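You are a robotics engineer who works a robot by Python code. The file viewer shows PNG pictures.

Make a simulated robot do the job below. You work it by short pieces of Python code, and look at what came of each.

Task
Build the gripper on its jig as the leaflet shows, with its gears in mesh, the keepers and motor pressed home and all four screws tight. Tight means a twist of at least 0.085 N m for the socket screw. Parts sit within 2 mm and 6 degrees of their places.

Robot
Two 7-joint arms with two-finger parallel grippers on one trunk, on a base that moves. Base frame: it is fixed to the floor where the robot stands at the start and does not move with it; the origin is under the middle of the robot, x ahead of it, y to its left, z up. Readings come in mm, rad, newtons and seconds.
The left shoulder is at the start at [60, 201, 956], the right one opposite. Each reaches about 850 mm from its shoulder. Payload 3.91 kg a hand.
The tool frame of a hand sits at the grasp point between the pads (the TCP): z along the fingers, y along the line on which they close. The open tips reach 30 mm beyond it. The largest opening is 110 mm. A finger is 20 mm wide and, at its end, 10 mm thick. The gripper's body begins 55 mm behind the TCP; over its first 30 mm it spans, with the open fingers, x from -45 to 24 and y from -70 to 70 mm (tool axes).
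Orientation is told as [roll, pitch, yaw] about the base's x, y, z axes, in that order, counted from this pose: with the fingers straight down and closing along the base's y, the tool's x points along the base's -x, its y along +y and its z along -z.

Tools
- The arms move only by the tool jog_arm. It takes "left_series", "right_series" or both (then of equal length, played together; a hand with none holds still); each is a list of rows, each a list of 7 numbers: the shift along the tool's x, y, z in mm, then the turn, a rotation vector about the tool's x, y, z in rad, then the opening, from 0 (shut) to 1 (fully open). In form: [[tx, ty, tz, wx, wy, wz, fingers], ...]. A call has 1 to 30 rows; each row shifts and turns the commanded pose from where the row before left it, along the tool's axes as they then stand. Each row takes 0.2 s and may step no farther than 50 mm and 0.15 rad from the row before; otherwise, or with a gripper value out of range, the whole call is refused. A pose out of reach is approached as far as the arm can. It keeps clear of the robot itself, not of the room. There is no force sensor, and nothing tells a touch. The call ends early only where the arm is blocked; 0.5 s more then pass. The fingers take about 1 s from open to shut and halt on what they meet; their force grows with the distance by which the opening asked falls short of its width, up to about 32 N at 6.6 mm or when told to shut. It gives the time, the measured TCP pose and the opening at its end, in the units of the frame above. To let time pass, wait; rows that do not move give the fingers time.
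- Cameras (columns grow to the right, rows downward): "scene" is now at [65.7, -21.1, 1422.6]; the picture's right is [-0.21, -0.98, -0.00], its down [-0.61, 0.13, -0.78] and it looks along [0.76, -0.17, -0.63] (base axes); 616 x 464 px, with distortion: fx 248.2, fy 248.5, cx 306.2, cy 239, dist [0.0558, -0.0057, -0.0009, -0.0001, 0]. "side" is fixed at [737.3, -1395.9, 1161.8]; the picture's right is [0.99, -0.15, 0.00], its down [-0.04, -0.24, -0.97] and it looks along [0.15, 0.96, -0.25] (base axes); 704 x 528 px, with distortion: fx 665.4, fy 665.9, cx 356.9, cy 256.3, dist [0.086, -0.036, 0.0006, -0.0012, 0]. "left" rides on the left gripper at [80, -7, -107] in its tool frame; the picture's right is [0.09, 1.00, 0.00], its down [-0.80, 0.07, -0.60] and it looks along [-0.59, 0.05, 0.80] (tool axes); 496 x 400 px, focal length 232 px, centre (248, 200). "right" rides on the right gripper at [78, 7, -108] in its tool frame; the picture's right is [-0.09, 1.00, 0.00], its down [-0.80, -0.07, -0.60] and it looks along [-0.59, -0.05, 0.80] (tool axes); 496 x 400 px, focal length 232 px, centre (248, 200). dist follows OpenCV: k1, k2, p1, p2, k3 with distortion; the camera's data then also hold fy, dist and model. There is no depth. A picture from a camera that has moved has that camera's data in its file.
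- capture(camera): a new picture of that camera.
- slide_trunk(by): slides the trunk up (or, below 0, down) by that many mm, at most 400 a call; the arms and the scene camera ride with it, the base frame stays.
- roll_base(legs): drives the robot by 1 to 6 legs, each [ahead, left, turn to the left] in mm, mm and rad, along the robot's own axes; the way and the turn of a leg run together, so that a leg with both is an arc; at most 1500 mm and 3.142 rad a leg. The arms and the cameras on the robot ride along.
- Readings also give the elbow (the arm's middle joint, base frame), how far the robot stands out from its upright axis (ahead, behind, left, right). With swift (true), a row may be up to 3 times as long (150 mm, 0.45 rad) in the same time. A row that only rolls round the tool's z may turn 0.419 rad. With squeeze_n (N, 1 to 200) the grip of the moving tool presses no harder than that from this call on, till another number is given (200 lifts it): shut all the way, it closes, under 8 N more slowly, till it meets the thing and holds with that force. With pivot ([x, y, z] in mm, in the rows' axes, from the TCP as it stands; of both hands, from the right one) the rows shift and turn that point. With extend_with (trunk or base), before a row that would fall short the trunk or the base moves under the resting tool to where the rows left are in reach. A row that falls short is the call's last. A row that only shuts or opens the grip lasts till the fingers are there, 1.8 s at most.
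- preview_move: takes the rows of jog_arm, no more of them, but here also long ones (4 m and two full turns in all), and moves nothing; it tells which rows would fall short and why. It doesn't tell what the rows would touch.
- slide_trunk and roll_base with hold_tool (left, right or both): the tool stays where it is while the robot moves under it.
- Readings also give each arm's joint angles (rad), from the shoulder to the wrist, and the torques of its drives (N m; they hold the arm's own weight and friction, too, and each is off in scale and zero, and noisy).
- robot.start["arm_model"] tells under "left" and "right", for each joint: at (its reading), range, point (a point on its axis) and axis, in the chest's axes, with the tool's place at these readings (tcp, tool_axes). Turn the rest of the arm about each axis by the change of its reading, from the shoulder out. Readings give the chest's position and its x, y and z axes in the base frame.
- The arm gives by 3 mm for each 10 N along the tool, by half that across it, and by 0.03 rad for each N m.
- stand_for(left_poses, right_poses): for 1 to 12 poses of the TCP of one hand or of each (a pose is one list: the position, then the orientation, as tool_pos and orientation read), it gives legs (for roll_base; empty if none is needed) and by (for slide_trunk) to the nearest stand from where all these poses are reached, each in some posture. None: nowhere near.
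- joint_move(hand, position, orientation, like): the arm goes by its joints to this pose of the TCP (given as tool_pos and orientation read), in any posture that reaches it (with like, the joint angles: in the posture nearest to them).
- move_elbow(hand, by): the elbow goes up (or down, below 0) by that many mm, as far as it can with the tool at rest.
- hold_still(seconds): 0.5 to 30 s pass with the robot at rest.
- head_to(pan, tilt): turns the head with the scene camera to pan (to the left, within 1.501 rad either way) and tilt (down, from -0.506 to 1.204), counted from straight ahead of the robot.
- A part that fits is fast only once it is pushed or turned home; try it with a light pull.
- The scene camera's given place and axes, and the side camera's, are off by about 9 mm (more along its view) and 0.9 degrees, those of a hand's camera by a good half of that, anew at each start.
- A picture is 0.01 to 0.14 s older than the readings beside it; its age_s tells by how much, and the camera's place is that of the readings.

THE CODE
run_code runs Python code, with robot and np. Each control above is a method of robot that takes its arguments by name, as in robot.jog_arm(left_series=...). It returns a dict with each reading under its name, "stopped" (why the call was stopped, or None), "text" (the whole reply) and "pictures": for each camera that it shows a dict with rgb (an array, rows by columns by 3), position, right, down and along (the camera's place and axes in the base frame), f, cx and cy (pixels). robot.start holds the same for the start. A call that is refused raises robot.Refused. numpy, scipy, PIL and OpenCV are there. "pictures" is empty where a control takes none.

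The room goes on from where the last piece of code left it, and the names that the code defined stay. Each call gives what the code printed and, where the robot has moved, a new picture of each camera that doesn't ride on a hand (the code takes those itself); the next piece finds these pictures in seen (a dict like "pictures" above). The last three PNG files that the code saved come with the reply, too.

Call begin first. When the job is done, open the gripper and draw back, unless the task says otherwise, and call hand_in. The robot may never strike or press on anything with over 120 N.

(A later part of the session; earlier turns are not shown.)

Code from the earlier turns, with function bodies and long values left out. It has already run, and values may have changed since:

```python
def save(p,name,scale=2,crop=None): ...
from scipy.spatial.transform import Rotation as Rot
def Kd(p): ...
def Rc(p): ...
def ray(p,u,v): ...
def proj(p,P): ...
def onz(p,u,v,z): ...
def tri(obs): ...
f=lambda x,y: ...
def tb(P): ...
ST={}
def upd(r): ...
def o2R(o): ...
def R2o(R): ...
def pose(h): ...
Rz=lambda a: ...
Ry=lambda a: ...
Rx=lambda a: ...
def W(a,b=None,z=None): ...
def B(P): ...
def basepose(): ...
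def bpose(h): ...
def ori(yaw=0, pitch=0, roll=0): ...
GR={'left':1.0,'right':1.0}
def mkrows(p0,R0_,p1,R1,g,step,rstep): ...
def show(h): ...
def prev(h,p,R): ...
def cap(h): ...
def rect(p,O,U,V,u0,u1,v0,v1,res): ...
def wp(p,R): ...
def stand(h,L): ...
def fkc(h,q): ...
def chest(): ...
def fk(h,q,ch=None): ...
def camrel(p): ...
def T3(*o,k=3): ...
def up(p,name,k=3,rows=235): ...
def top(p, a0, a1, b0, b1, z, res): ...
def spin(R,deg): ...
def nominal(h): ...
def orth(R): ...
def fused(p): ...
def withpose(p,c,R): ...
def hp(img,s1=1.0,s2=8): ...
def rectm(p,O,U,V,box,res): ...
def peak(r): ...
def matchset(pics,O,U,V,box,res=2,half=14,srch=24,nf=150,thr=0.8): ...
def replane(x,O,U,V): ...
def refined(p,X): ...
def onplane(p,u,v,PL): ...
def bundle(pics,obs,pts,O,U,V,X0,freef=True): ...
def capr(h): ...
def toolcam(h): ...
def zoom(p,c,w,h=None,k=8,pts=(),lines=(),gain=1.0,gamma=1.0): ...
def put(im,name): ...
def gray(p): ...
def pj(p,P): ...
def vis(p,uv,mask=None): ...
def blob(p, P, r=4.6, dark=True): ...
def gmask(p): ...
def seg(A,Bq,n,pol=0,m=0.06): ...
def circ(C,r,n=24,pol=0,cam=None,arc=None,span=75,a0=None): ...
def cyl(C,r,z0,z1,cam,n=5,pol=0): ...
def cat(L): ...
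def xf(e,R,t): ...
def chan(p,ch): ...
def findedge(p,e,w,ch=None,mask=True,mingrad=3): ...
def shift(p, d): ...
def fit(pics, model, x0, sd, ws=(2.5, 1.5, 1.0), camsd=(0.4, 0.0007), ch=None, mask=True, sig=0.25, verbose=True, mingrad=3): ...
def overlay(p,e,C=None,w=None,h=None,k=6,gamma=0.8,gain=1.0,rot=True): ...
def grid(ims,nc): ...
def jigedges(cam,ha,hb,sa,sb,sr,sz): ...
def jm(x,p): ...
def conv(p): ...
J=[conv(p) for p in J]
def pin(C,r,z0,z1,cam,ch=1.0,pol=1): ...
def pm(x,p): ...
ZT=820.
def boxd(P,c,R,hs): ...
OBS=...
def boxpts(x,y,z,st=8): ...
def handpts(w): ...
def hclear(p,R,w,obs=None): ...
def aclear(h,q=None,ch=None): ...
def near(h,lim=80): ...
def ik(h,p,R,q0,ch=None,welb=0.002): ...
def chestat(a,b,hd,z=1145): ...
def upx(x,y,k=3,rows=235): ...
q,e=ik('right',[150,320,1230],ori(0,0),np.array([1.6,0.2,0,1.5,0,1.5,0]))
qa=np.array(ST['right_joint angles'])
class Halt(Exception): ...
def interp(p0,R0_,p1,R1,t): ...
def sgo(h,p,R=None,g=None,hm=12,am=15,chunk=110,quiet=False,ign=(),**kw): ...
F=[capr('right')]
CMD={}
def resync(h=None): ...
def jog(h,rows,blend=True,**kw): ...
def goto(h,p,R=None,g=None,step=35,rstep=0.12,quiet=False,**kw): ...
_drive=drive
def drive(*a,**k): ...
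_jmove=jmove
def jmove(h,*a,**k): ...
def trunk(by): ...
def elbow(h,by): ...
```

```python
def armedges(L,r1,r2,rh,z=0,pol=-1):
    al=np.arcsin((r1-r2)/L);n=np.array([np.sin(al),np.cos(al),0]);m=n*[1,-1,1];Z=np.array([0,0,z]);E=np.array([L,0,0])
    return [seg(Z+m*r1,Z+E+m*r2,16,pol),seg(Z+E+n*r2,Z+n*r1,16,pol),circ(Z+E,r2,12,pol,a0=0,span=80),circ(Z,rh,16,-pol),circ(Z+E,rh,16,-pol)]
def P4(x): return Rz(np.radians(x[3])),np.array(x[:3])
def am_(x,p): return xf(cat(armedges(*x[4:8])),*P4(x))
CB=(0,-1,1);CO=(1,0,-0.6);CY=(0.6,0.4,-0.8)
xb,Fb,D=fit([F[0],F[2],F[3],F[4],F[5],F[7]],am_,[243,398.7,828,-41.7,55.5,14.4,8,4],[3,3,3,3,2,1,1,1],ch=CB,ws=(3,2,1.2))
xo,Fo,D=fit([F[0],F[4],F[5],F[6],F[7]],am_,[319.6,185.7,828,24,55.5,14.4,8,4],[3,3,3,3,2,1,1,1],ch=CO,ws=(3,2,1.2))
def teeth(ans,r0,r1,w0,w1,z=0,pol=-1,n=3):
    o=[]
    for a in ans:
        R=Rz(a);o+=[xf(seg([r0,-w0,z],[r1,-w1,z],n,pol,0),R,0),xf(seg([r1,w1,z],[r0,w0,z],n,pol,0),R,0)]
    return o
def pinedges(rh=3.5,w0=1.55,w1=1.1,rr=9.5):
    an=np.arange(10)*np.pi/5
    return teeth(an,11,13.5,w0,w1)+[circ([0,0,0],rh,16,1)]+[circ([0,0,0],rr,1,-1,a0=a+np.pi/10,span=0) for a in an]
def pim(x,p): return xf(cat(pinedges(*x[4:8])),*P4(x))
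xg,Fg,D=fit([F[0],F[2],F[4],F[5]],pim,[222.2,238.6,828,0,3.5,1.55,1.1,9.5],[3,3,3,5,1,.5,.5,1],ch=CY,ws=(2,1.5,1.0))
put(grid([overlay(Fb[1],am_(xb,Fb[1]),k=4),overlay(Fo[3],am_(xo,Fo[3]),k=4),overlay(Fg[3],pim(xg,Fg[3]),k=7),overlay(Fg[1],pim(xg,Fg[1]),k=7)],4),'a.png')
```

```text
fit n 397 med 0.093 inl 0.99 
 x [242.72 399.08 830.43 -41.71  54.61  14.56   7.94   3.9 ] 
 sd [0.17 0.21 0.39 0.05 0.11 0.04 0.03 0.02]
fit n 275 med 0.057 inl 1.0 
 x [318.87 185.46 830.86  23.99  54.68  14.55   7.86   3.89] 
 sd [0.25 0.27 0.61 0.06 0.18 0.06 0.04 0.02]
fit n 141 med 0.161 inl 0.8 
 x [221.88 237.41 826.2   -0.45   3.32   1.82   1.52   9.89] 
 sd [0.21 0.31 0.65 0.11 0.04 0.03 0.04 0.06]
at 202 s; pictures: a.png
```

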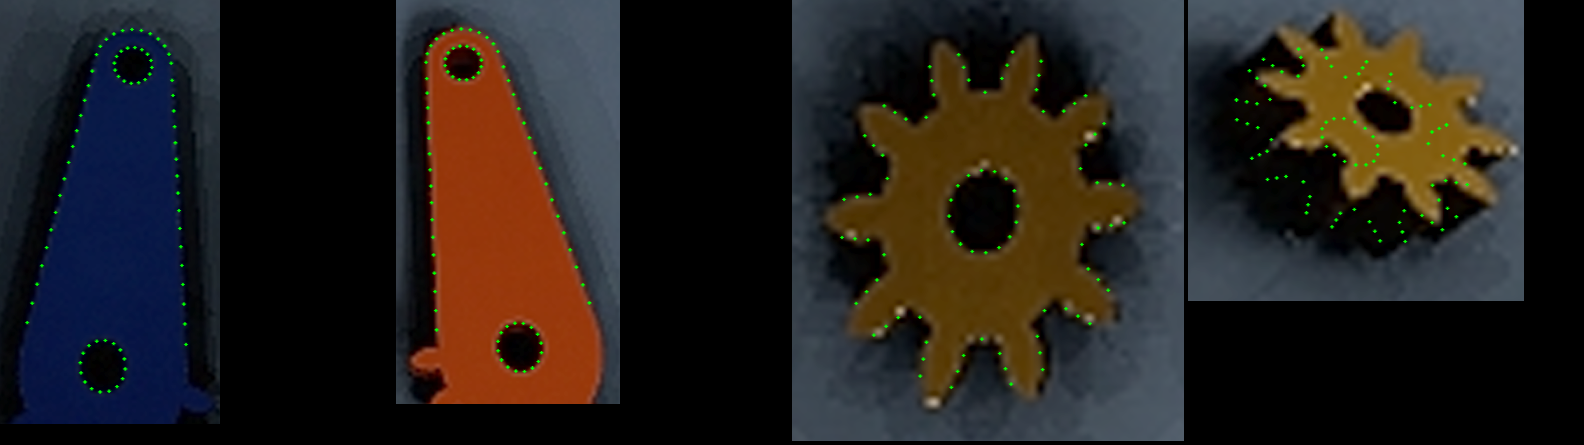

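```python
xg,Fg,D=fit([F[0],F[2],F[4],F[5]],pim,[222.3,238.8,831.5,0,3.4,1.7,1.3,9.6],[3,3,3,5,1,.5,.5,1],ch=CY,ws=(2,1.5,1.0))
def gam(im,g=0.5,gain=1.5): return np.clip(255*(im/255*gain)**g,0,255).astype(np.uint8)
put(grid([gam(top(p,370,440,270,355,830,6)) for p in(F[0],F[7],F[1])],3),'a.png')
put(grid([gam(top(p,320,460,400,560,826,5.5)) for p in(F[1],F[2])],2),'b.png')
```

```text
fit n 308 med 0.112 inl 0.96 
 x [221.4  236.63 833.34  -0.44   3.17   1.81   1.17   9.5 ] 
 sd [0.21 0.31 0.62 0.07 0.03 0.03 0.03 0.05]
at 202 s; pictures: a.png, b.png
```

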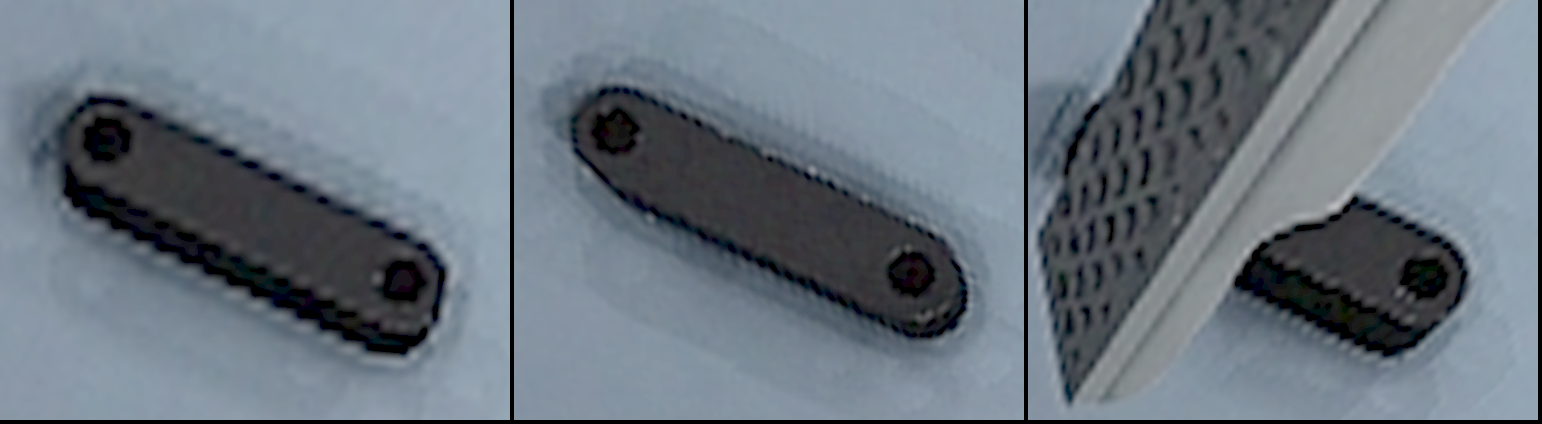

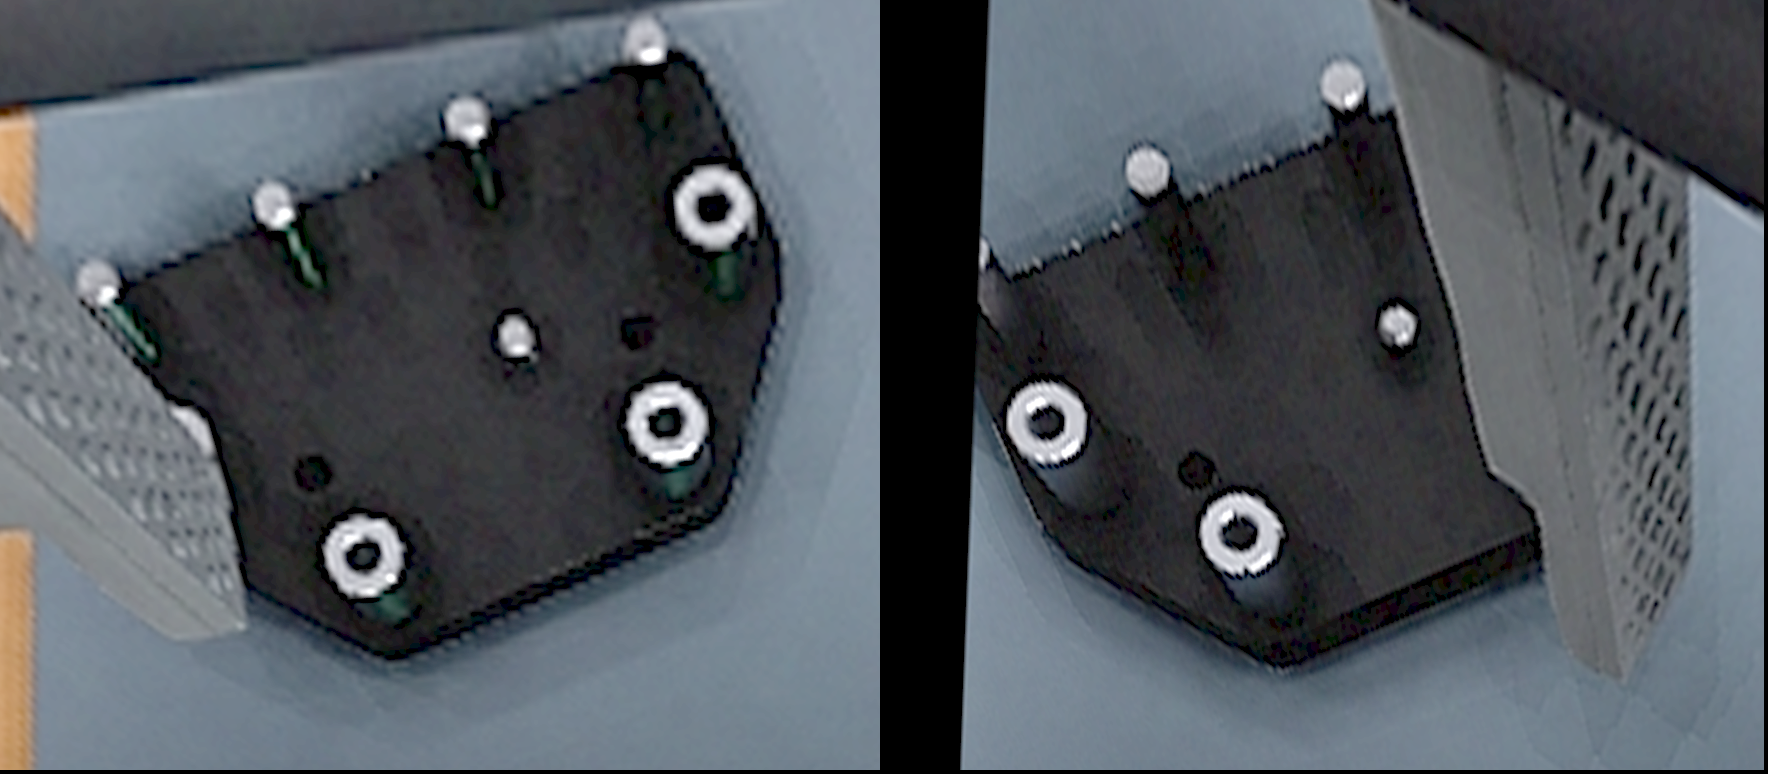

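```python
def tau(h): return np.array(ST[h+'_joint torques'],float)
def jac(h):
    p,R,pts,axs=fk(h,ST[h+'_joint angles']);return np.r_[np.cross(axs,p-pts).T/1000,axs.T]
def force(h,t0):
    # force of the room on the hand (N, bench axes), from the change of the drives' torques
    Jm=jac(h)[:3].T;w=1/np.array([.12,.15,.1,.1,.04,.04,.04])
    return -np.linalg.lstsq(Jm*w[:,None],(tau(h)-t0)*w,rcond=None)[0]
def rel(h,d,dyaw=0,g=None,blend=False,n=None,**kw):
    p,R,_=CMD[h]
    if g is not None: GR[h]=g
    return jog(h,mkrows(p,R,p+np.array(d,float),Rz(np.radians(dyaw))@R,GR[h],kw.pop('step',20),kw.pop('rstep',0.12)),blend=blend,**kw)
def dev(h): return bpose(h)[0]-CMD[h][0]
sgo('right',[320,285,890],ori(0,0),g=0.3)
sgo('right',[320,285,858],ori(0,0),ign=('foot',))
rel('right',[0,0,-1]);t0=tau('right')
for i in range(11):
    rel('right',[0,0,-1]);f_=force('right',t0)
    print(CMD['right'][0].round(2),dev('right').round(2),f_.round(1),tau('right'))
    if f_[2]>9: break
rel('right',[0,0,15]);print(dev('right'),force('right',t0))
```

```text
right p [319.68 284.48 889.2 ] yaw,pitch,roll [-0.27  0.17  0.34] w 33.5 q [1.651, 0.761, 0.11, 1.164, -0.087, 0.867, 0.028]
 arm {'leaflet': 76.2} hand {} elbow [  80.  278. 1298.] chest z 1146.4
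right p [321.57 284.16 856.4 ] yaw,pitch,roll [-0.04 -0.06  0.34] w 33.5 q [1.646, 0.833, 0.103, 1.136, -0.087, 0.826, 0.024]
 arm {'leaflet': 58.7} hand {} elbow [  91.  277. 1271.] chest z 1146.5
[320.19 284.9  855.81] [ 0.34 -1.34 -1.31] [-0.1  0.1 -0.6] [ -0.11 -20.42   0.21  -5.    -0.01  -0.05   0.02]
[320.19 284.9  854.81] [ 0.41  0.11 -0.61] [-0.2  0.1 -0. ] [  0.   -20.04   0.3   -4.95   0.    -0.04  -0.02]
[320.19 284.9  853.81] [ 1.51  0.27 -1.01] [ 0.2 -0.  -0.5] [ -0.28 -20.41   0.12  -4.68   0.01  -0.01  -0.02]
[320.19 284.9  852.81] [-0.83  0.53 -0.41] [0.4 0.1 0. ] [  0.08 -20.3    0.24  -4.24   0.    -0.04  -0.03]
[320.19 284.9  851.81] [-0.19  1.16 -0.51] [ 0.4  0.1 -0.9] [ -0.06 -20.53   0.2   -4.67   0.     0.03   0.01]
[320.19 284.9  850.81] [-0.2  -0.42 -1.61] [-0.  -0.   0.3] [  0.36 -19.81   0.63  -4.8    0.05  -0.02  -0.06]
[320.19 284.9  849.81] [-0.23 -0.2   0.09] [ 0.3  0.  -0.5] [ -0.43 -20.62  -0.02  -4.38  -0.03  -0.05   0.01]
[320.19 284.9  848.81] [-0.23 -0.2   1.09] [-0.8 -0.2  3.1] [ -0.5  -18.72   0.19  -4.32   0.    -0.22   0.01]
[320.19 284.9  847.81] [-0.23 -0.2   2.09] [-0.5 -0.3  5.2] [ -0.6  -17.4    0.12  -3.84   0.    -0.13   0.01]
[320.19 284.9  846.81] [-0.2  -0.11  2.99] [-0.7 -0.2  6.6] [ -0.38 -16.61   0.11  -3.64   0.02  -0.15  -0.02]
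[320.19 284.9  845.81] [-0.16 -0.01  3.99] [-1.3 -0.2  9.2] [ -0.27 -15.44   0.22  -3.27   0.06  -0.28   0.  ]
[0.027 0.556 0.092] [ 0.491 -0.205 -0.148]
at 211 s; pictures: scene, side
```

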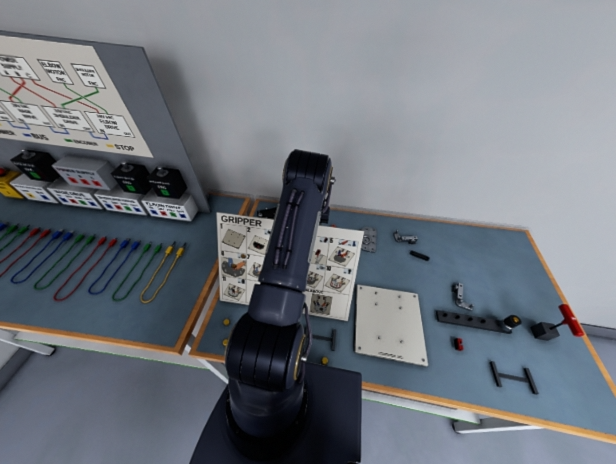

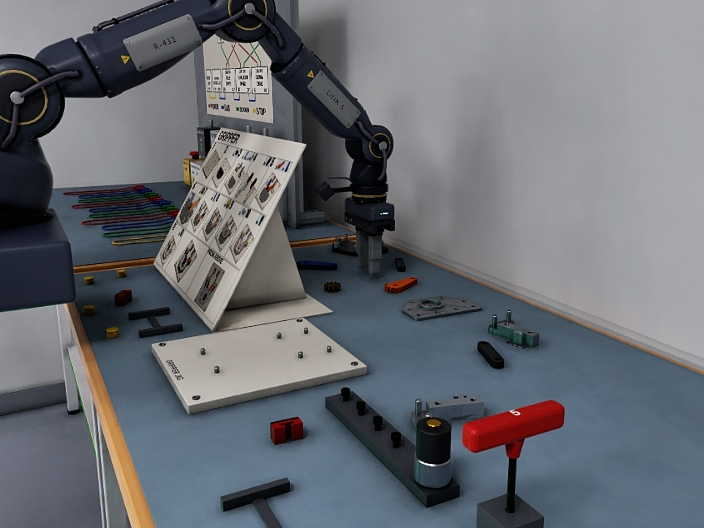

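```python
def grip(h,g,**kw):
    GR[h]=g;r=jog(h,[[0,0,0,0,0,0,float(g)]],blend=False,**kw);return ST[h+'_width']
def settle(t=0.5): return upd(robot.hold_still(seconds=t))
def descend(h,z,step=1.5,fmax=3.0,t0=None,log=False):
    # step down to z; stop at a contact
    if t0 is None: t0=tau(h)
    f_=np.zeros(3)
    while CMD[h][0][2]>z+0.02:
        rel(h,[0,0,-min(step,CMD[h][0][2]-z)]);f_=force(h,t0)
        if log: print('  z',CMD[h][0][2].round(2),'dev',dev(h).round(1),'f',f_.round(1))
        if f_[2]>fmax: print('contact at cmd z',CMD[h][0][2].round(2),f_.round(1));return False
    return True
def pick(h,P,R,op,lift=40,above=30,**kw):
    P=np.array(P,float)
    sgo(h,P+[0,0,above],R,g=op/110,quiet=True,**kw);sgo(h,P+[0,0,16],R,quiet=True,ign=('foot',),**kw);goto(h,P+[0,0,15],R,quiet=True)
    ok=descend(h,P[2],step=4,fmax=3.5)
    if not ok: rel(h,[0,0,15]);raise Halt('touched on the way down')
    p0=capr(h);t0=tau(h);w=grip(h,0);settle();print('width',ST[h+'_width'],'f',force(h,t0).round(1),'dev',dev(h).round(1));near(h)
    p1=capr(h)
    if lift: rel(h,[0,0,lift]);print('lifted, width',ST[h+'_width'])
    return p0,p1,capr(h)
def trio(ps,name='a.png',box=(150,90,350,225),k=3.2,g=0.7):
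    put(grid([gam(np.rot90(zoom(p,((box[0]+box[2])/2,(box[1]+box[3])/2),box[2]-box[0],box[3]-box[1],k),2),g,1.2) for p in ps],3),name)
rel('right',[0,0,30])
def along(x,d): return np.array([x[0]+d*np.cos(np.radians(x[3])),x[1]+d*np.sin(np.radians(x[3]))])
ps=pick('right',[*along(xb,24),851.5],ori(xb[3],0),45);trio(ps)
```

```text
width 24.7 f [ 0.6  0.4 -0.7] dev [ 0.1  1.1 -1. ]
 arm {'leaflet': 31.3} hand {'leaflet': 71.6, 'leafsup': 54.1, 'foot': 71.8} elbow [  72.  349. 1305.] chest z 1146.5
lifted, width 24.7
at 220 s; pictures: scene, side, a.png
```

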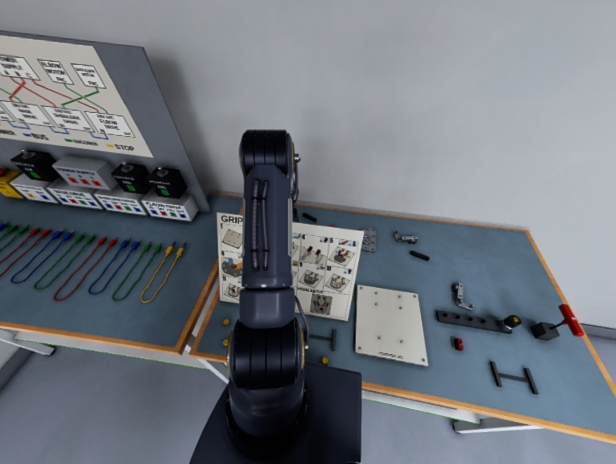

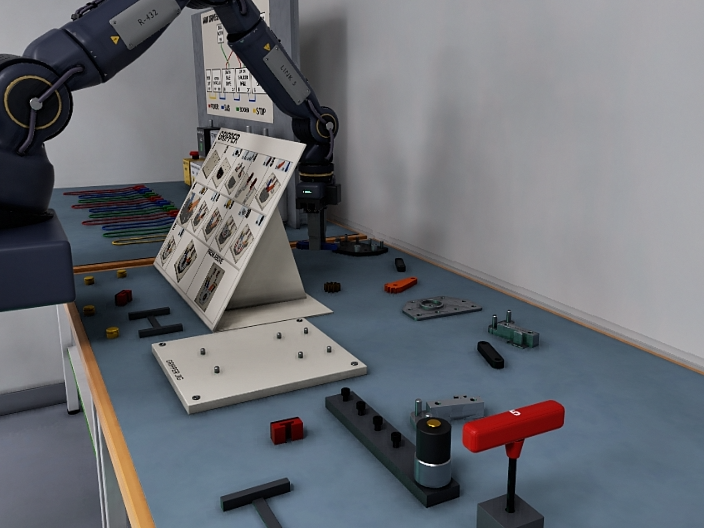

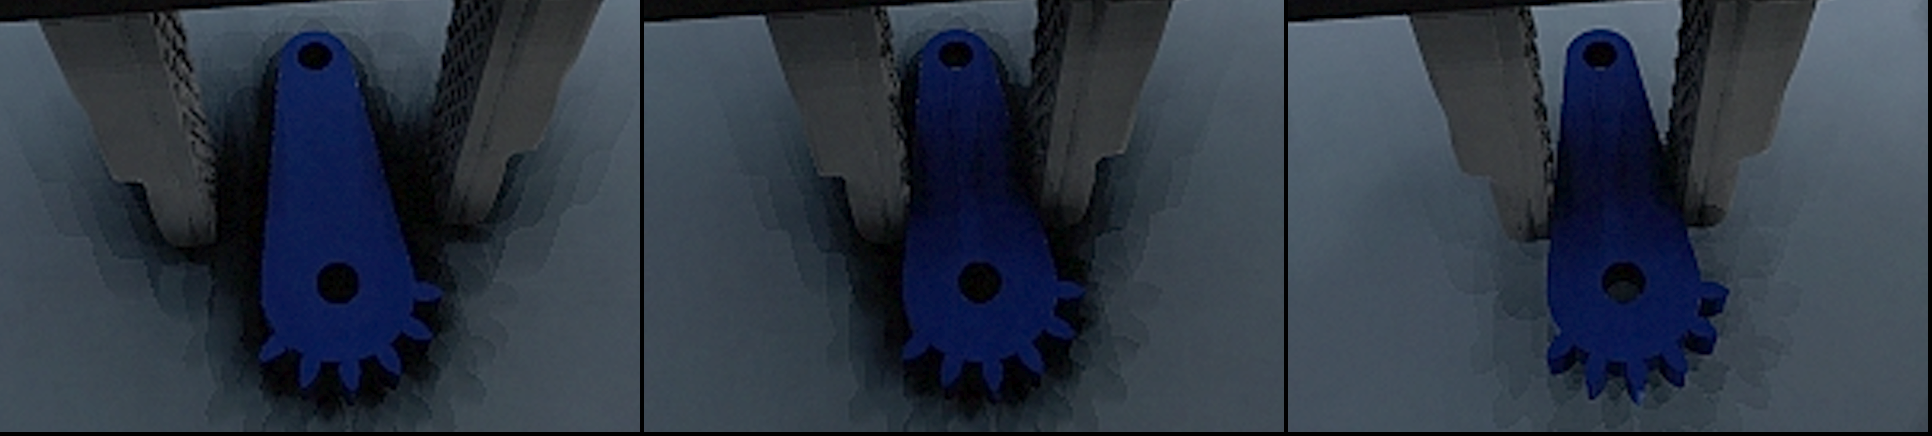

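```python
def place(h,P,R,op,up_=45,above=25,**kw):
    P=np.array(P,float)
    sgo(h,P+[0,0,above],R,quiet=True,**kw);goto(h,P+[0,0,5],R,quiet=True)
    descend(h,P[2]-1.5,step=1.0,fmax=1.6)
    grip(h,op/110);rel(h,[0,0,up_]);near(h);return capr(h)
sgo('right',[300,330,920],ori(0,0));sgo('right',[290,30,920],ori(0,0))
pA=place('right',[175,10,851.5],ori(0,0),42)
sgo('right',[290,30,920],ori(10,0))
ps=pick('right',[*along(xo,24),851.5],ori(xo[3],0),45)
sgo('right',[290,0,920],ori(0,0))
pB=place('right',[175,-50,851.5],ori(0,0),42)
trio([ps[2],pA,pB])
```

```text
right p [300.16 331.   918.7 ] yaw,pitch,roll [-0.15  0.06  0.11] w 24.7 q [1.56, 0.653, 0.099, 1.278, -0.112, 0.864, 0.133]
 arm {} hand {'leaflet': 64.5} elbow [  65.  299. 1330.] chest z 1145.9
right p [292.18  28.64 919.8 ] yaw,pitch,roll [-0.15 -0.    0.17] w 24.7 q [2.131, 0.843, 0.14, 0.951, 0.07, 1.04, -0.511]
 arm {'leaflet': 75.7} hand {} elbow [  57.  163. 1283.] chest z 1145.3
contact at cmd z 850.37 [-0.9 -0.7  2.9]
 arm {'leaflet': 49.0} hand {'leaflet': 69.0} elbow [  47.  190. 1323.] chest z 1146.7
right p [289.24  30.57 919.8 ] yaw,pitch,roll [10.16 -0.    0.  ] w 41.5 q [1.965, 0.843, -0.218, 0.963, 0.382, 1.065, -0.838]
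 arm {'leaflet': 73.7} hand {} elbow [  74.  200. 1277.] chest z 1146.8
width 24.6 f [-0.2 -0.2  0.6] dev [ 0.5 -0.7 -1.8]
 arm {'leaflet': 52.7} hand {} elbow [  98.  272. 1241.] chest z 1145.9
lifted, width 24.6
right p [291.46   0.4  919.2 ] yaw,pitch,roll [ 0.02  0.23 -0.  ] w 24.6 q [2.016, 0.904, -0.237, 0.853, 0.415, 1.121, -0.702]
 arm {'leaflet': 70.2} hand {} elbow [  72.  181. 1259.] chest z 1145.8
 arm {'leaflet': 75.3} hand {} elbow [  53.  167. 1294.] chest z 1146.1
at 253 s; pictures: scene, side, a.png
```

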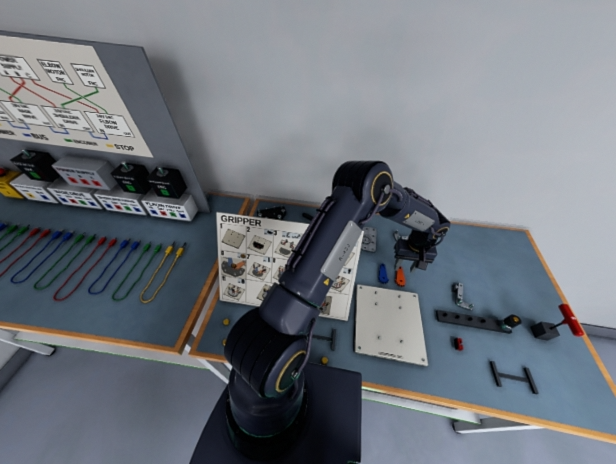

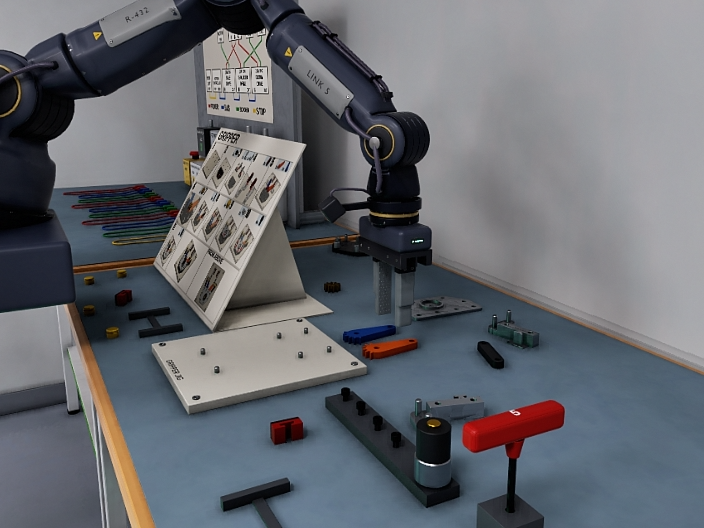

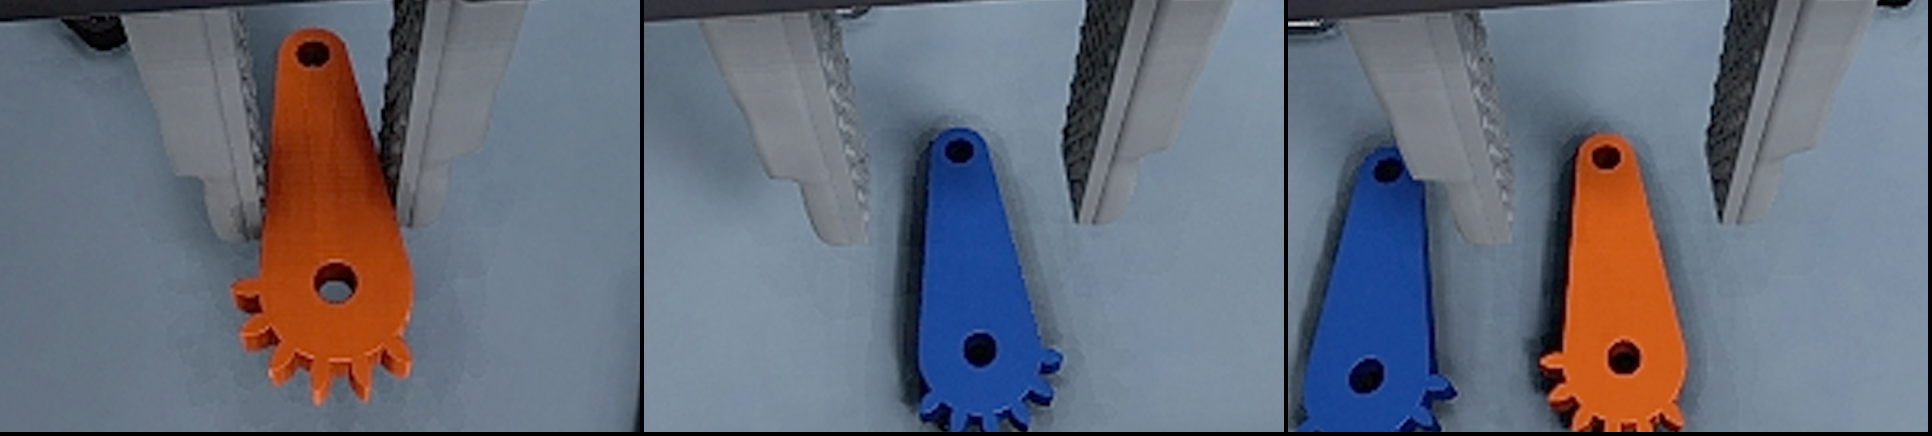

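```python
sgo('right',[290,60,920],ori(0,0));elbow('right',60)
sgo('right',[290,236,920],ori(0,-15));elbow('right',40);near('right')
ps=pick('right',[228.1,236.6,853.3],ori(0,-15),48,lift=25)
sgo('right',[290,236,920],ori(0,-15));sgo('right',[270,0,920],ori(0,-15))
pA=place('right',[142,-105,853.3],ori(0,-15),44)
trio([ps[1],ps[2],pA])
```

```text
right p [290.53  60.52 918.7 ] yaw,pitch,roll [ 0.08  0.06 -0.06] w 41.8 q [1.833, 0.819, -0.379, 1.04, 0.506, 1.047, -0.686]
 arm {'leaflet': 72.8} hand {'leaflet': 69.1} elbow [  79.  231. 1280.] chest z 1146.1
right p [291.88 234.94 918.8 ] yaw,pitch,roll [  0.13 -14.95   0.  ] w 41.8 q [1.674, 0.789, -0.01, 1.011, 0.017, 1.251, -0.12]
 arm {} hand {} elbow [  87.  269. 1287.] chest z 1145.6
 arm {} hand {} elbow [  83.  269. 1288.] chest z 1145.6
width 27.0 f [ 0.3  0.1 -0.7] dev [-0.3 -0.9 -1.7]
 arm {'leaflet': 38.9} hand {'leaflet': 57.0, 'leafsup': 47.3, 'foot': 46.3} elbow [  83.  268. 1292.] chest z 1145.8
lifted, width 27.0
right p [289.26 236.25 920.7 ] yaw,pitch,roll [ -0.04 -15.3   -0.23] w 27.0 q [1.676, 0.785, -0.003, 1.016, 0.009, 1.255, -0.113]
 arm {} hand {} elbow [  81.  270. 1290.] chest z 1145.8
right p [268.27  -1.11 920.5 ] yaw,pitch,roll [  0.02 -14.78   0.06] w 27.0 q [2.089, 1.012, 0.009, 0.614, 0.038, 1.435, -0.524]
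 arm {'leaflet': 58.1} hand {} elbow [  72.  156. 1230.] chest z 1145.2
contact at cmd z 852.25 [-0.7 -0.2  2.2]
 arm {} hand {} elbow [  54.  131. 1246.] chest z 1145.4
at 280 s; pictures: scene, side, a.png
```

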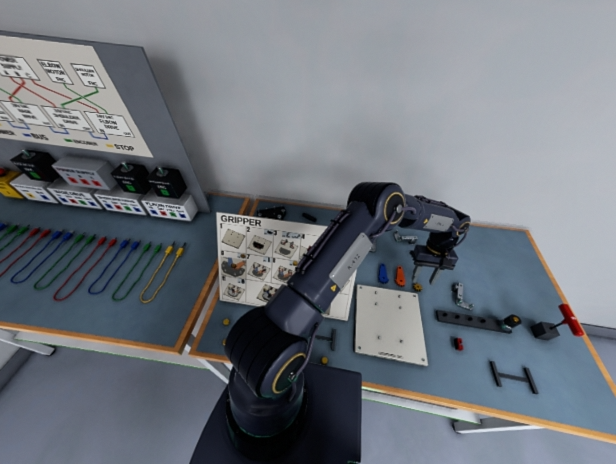

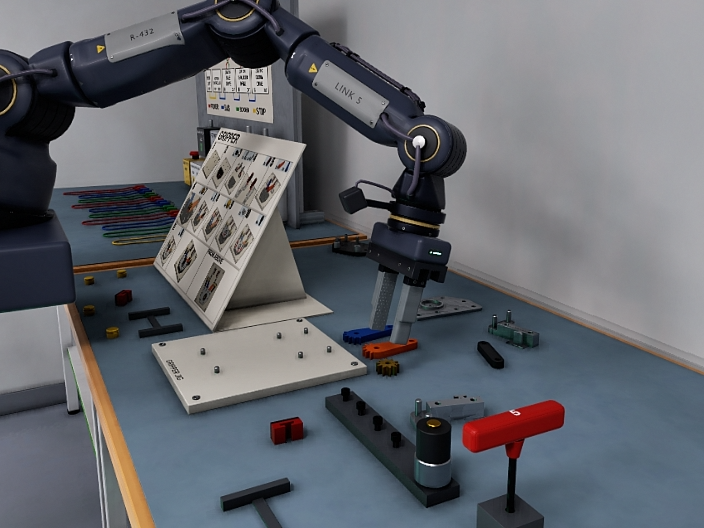

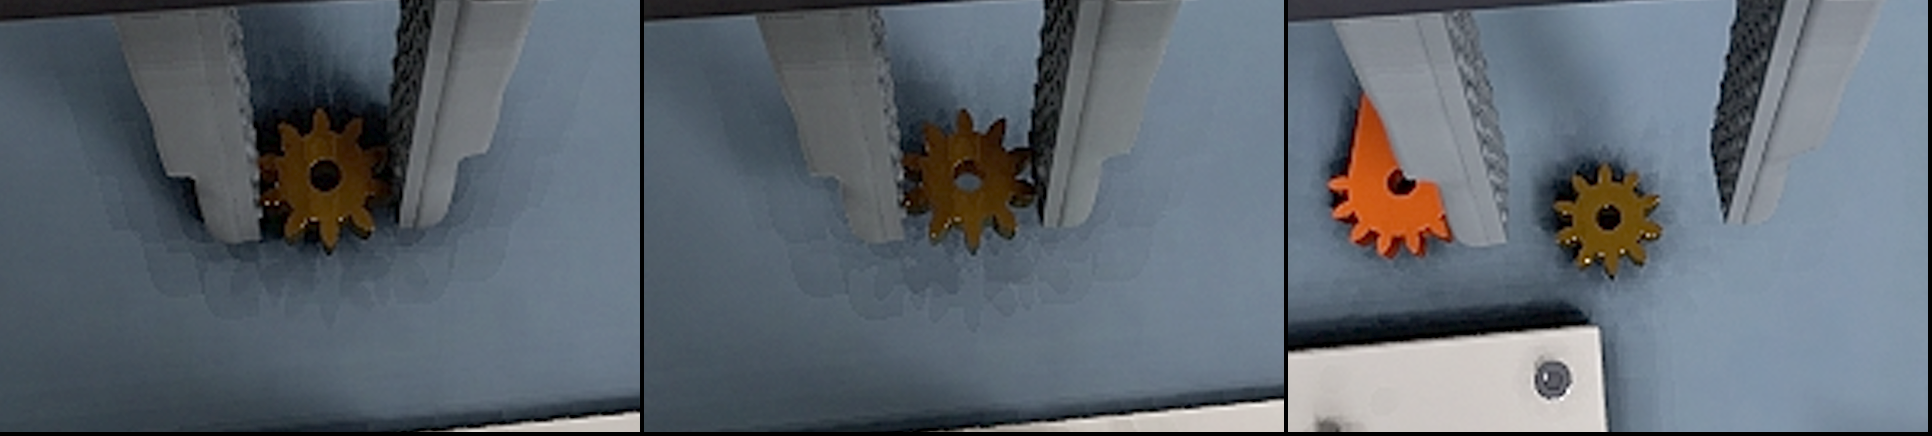

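```python
def tcp_for(G,R,clear=1.5,zs=ZT):
    # TCP so that the tips' lowest corner is 'clear' above the surface and the tool's axis passes G
    G=np.array(G,float);z=R[:,2];drop=10*abs(R[2,0]);ztip=zs+clear+drop;t=(G[2]-ztip)/(-z[2])
    return G+z*t-z*29.8
sgo('right',[270,20,920],ori(0,0));sgo('right',[340,260,920],ori(40,8));elbow('right',40);near('right')
R=ori(64.4,12);P=tcp_for([401.5,304,826],R);print(P)
ps=pick('right',P,R,36,lift=30,hm=10)
trio(ps)
```

```text
right p [272.27  21.18 919.7 ] yaw,pitch,roll [ 0.02 -0.23  0.11] w 43.8 q [1.958, 0.824, -0.283, 1.03, 0.45, 1.045, -0.737]
 arm {'leaflet': 69.7} hand {} elbow [  70.  201. 1283.] chest z 1145.4
right p [339.93 259.96 918.5 ] yaw,pitch,roll [40.13  8.08 -0.11] w 43.8 q [1.597, 0.712, -0.138, 1.164, 0.307, 0.841, -0.986]
 arm {} hand {} elbow [  72.  291. 1309.] chest z 1145.5
 arm {} hand {} elbow [  71.  290. 1313.] chest z 1145.5
[399.045 298.877 852.728]
width 15.3 f [0.3 0.1 0.2] dev [1.2 1.3 1.8]
 arm {'leaflet': 43.8, 'wall': 55.0} hand {'wall': 15.6} elbow [ 109.  281. 1211.] chest z 1145.4
lifted, width 15.3
at 294 s; pictures: scene, side, a.png
```

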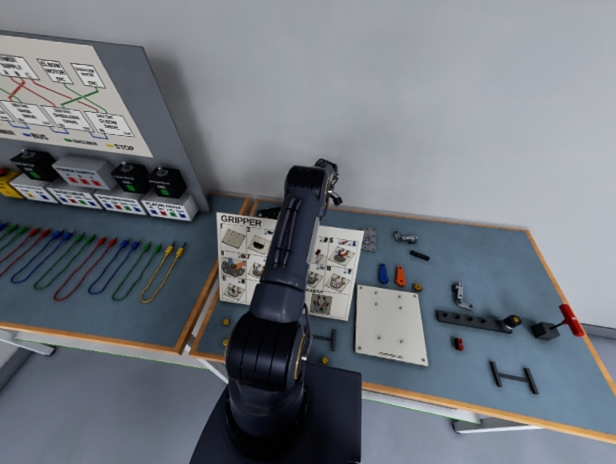

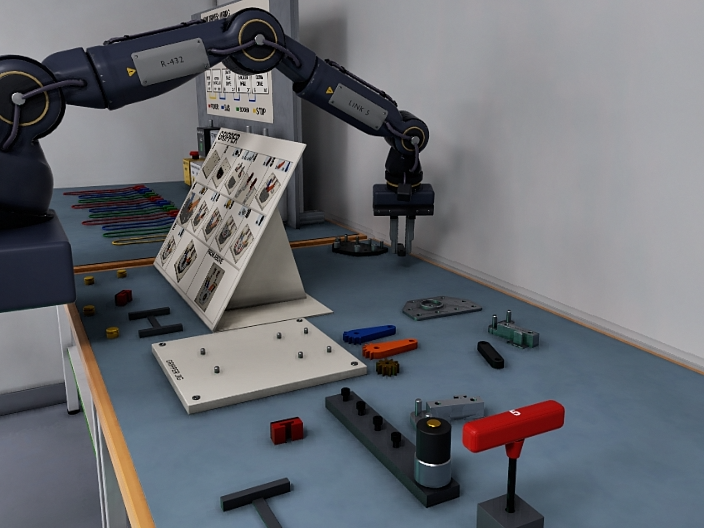

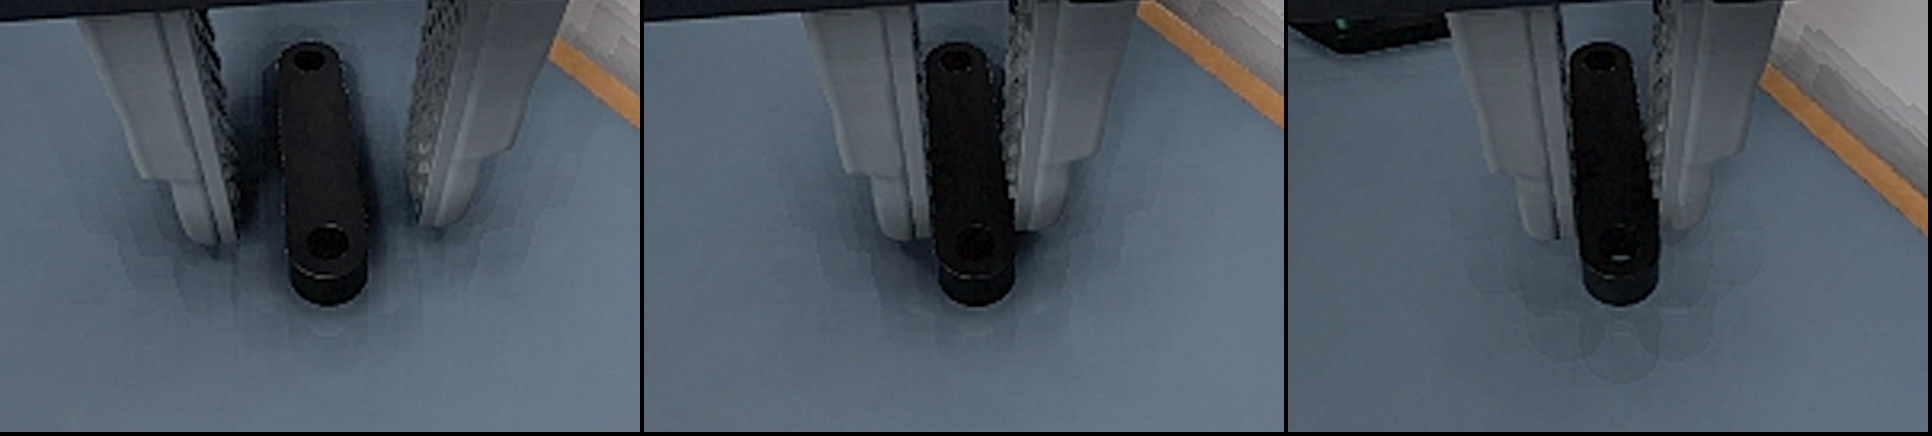

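```python
print(onz(J[1],*upx(778,215),822),onz(J[1],*upx(775,278),822),onz(J[1],*upx(800,400),826),onz(J[1],*upx(945,410),826),onz(J[1],*upx(840,186),840))
sgo('right',[340,260,920],ori(40,12),hm=10);sgo('right',[280,0,920],ori(0,12))
R=ori(0,12);pA=place('right',tcp_for([168,-150,826],R),R,30)
sgo('right',[200,-110,930],ori(0,15));G1=[capr('right')]
sgo('right',[290,20,920],ori(0,10));G1.append(capr('right'))
up(G1[0],'a.png');up(G1[1],'b.png')
```

```text
[ 170.843 -221.867  822.   ] [ 144.447 -217.718  822.   ] [  99.185 -221.001  826.   ] [  91.999 -268.807  826.   ] [ 171.89  -245.229  840.   ]
right p [340.44 260.21 919.7 ] yaw,pitch,roll [39.95 12.03 -0.23] w 15.3 q [1.646, 0.686, -0.08, 1.223, 0.356, 0.766, -1.051]
 arm {} hand {} elbow [  67.  281. 1316.] chest z 1145.4
right p [280.01  -0.4  919.7 ] yaw,pitch,roll [ 0.13 11.92  0.17] w 15.3 q [2.072, 0.782, -0.166, 1.14, 0.583, 0.827, -0.913]
 arm {'leaflet': 71.1} hand {} elbow [  54.  183. 1300.] chest z 1145.5
contact at cmd z 851.8 [0.2 1.3 3.3]
 arm {} hand {} elbow [  50.  122. 1238.] chest z 1147.3
right p [ 199.86 -106.31  928.9 ] yaw,pitch,roll [-0.15 14.84 -0.11] w 30.4 q [2.115, 0.892, -0.604, 1.145, 1.126, 1.047, -1.398]
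 arm {} hand {} elbow [  61.  163. 1267.] chest z 1144.3
right p [288.27  19.82 917.8 ] yaw,pitch,roll [-0.15 10.08 -0.17] w 30.4 q [1.778, 0.86, -0.672, 1.124, 0.965, 0.988, -1.019]
 arm {'leaflet': 57.6} hand {} elbow [  91.  244. 1267.] chest z 1144.3
at 309 s; pictures: scene, side, a.png, b.png
```

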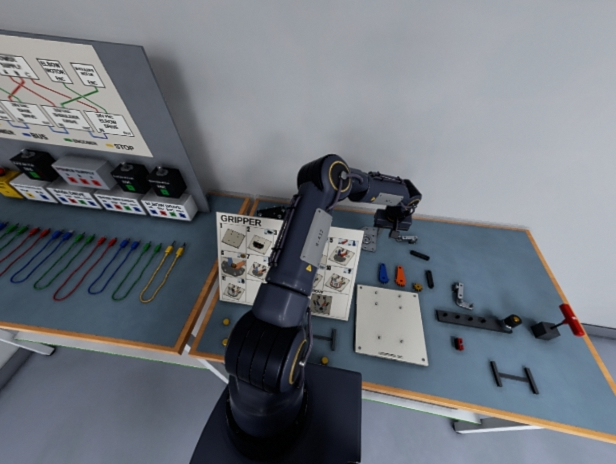

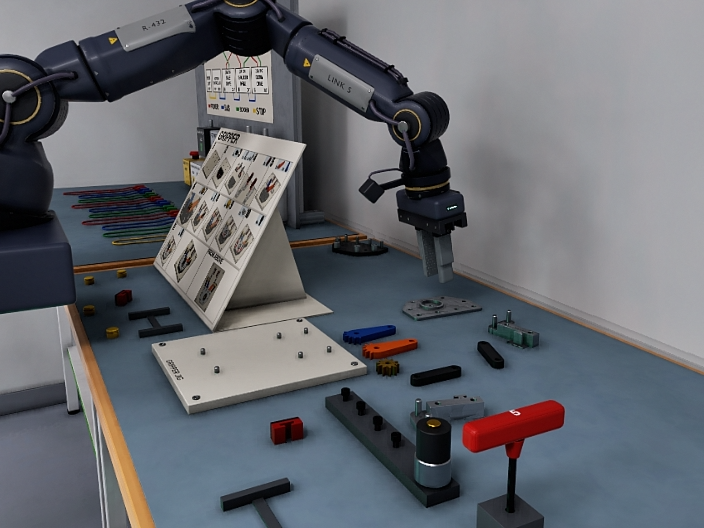

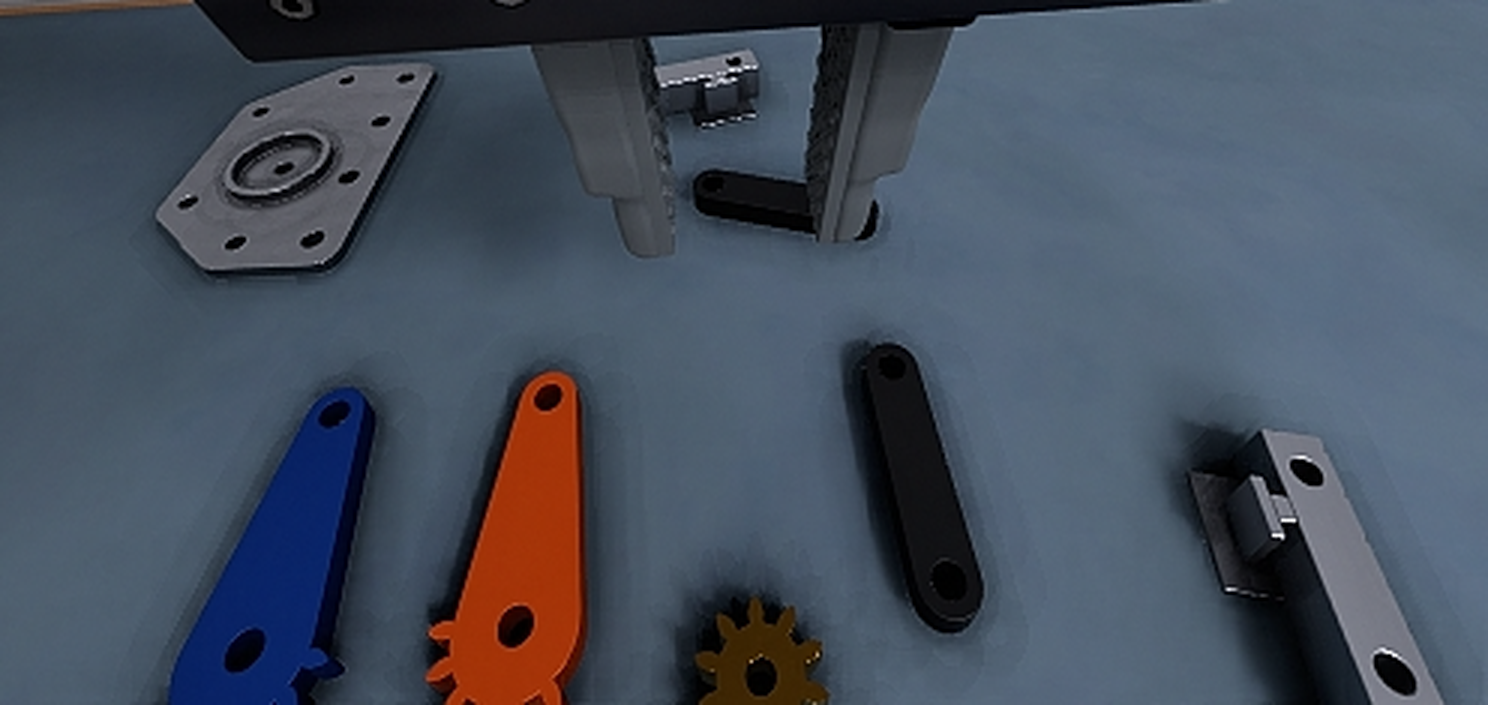

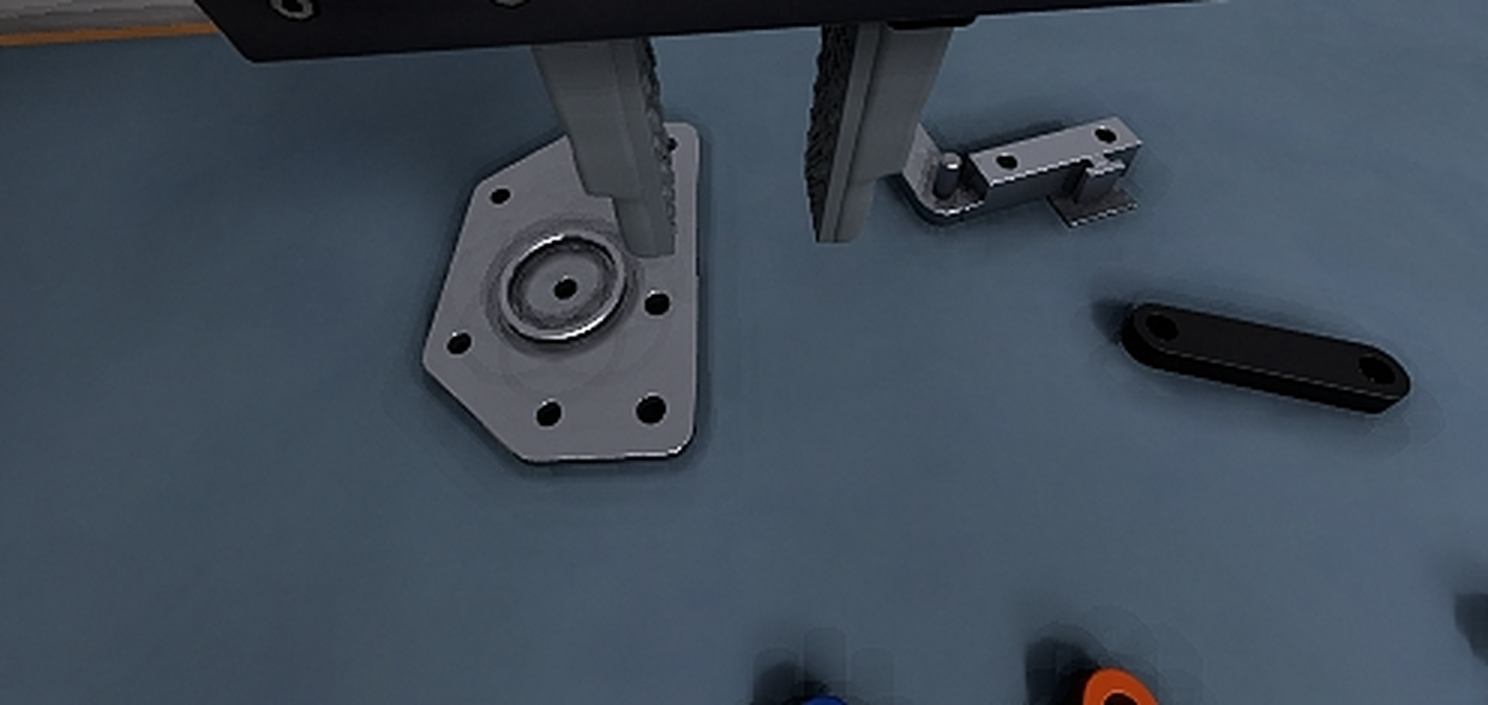

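```python
sgo('right',[280,60,950],ori(0,0),g=1.0)
drive(-426,-60,np.pi/2);elbow('right',80);show('right');near('right')
G=[]
for P,R in [([330,-110,910],ori(0,0)),([330,-110,905],ori(60,0)),([340,-90,905],ori(-70,0)),([340,60,905],ori(0,0)),([320,60,900],ori(70,0))]:
    sgo('right',P,R);G.append(capr('right'))
put(grid([top(G[3],255,405,15,135,825,6),top(G[4],255,405,15,135,825,6)],2),'a.png')
put(grid([gam(top(p,250,410,-180,-20,840,4),0.7,1.2) for p in G[:3]],3),'b.png')
```

```text
right p [280.56  58.48 948.7 ] yaw,pitch,roll [-0.27  0.11 -0.23] w 110.0 q [1.646, 0.822, -0.791, 1.105, 0.819, 1.168, -0.846]
 arm {} hand {'leaflet': 57.9} elbow [  88.  277. 1277.] chest z 1145.2
base [-424.663  -59.122    1.571]
right p [ 280.12 -234.28  949.5 ] yaw,pitch,roll [ 0.13  0.11 -0.17] w 110.0 q [1.906, 0.719, -0.244, 1.105, 0.375, 1.04, -0.639]
 arm {} hand {} elbow [  59.  -73. 1311.] chest z 1144.9
right p [ 330.27 -109.34  910.3 ] yaw,pitch,roll [ 0.08  0.11 -0.29] w 110.0 q [1.637, 0.792, -0.278, 1.052, 0.325, 0.986, -0.363]
 arm {} hand {} elbow [  82.  -15. 1287.] chest z 1144.9
right p [ 329.73 -110.01  903.9 ] yaw,pitch,roll [59.95  0.29 -0.17] w 110.0 q [1.749, 0.791, -0.061, 1.045, 0.147, 0.963, -1.321]
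 arm {} hand {} elbow [  79.  -46. 1289.] chest z 1144.9
right p [340.33 -88.78 905.5 ] yaw,pitch,roll [-69.83  -0.06  -0.29] w 110.0 q [1.499, 0.853, -0.511, 1.0, 0.525, 1.047, 0.808]
 arm {} hand {'wall': 71.1} elbow [  92.   21. 1268.] chest z 1144.9
right p [339.51  59.06 905.9 ] yaw,pitch,roll [-0.21  0.29 -0.06] w 110.0 q [1.306, 0.806, -0.326, 1.035, 0.248, 0.977, -0.021]
 arm {} hand {} elbow [  78.   63. 1284.] chest z 1144.9
right p [321.04  59.98 899.6 ] yaw,pitch,roll [70.03  0.11  0.29] w 110.0 q [1.424, 0.75, -0.07, 1.143, 0.019, 0.902, -1.126]
 arm {} hand {} elbow [  76.   32. 1298.] chest z 1144.9
at 332 s; pictures: scene, side, a.png, b.png
```

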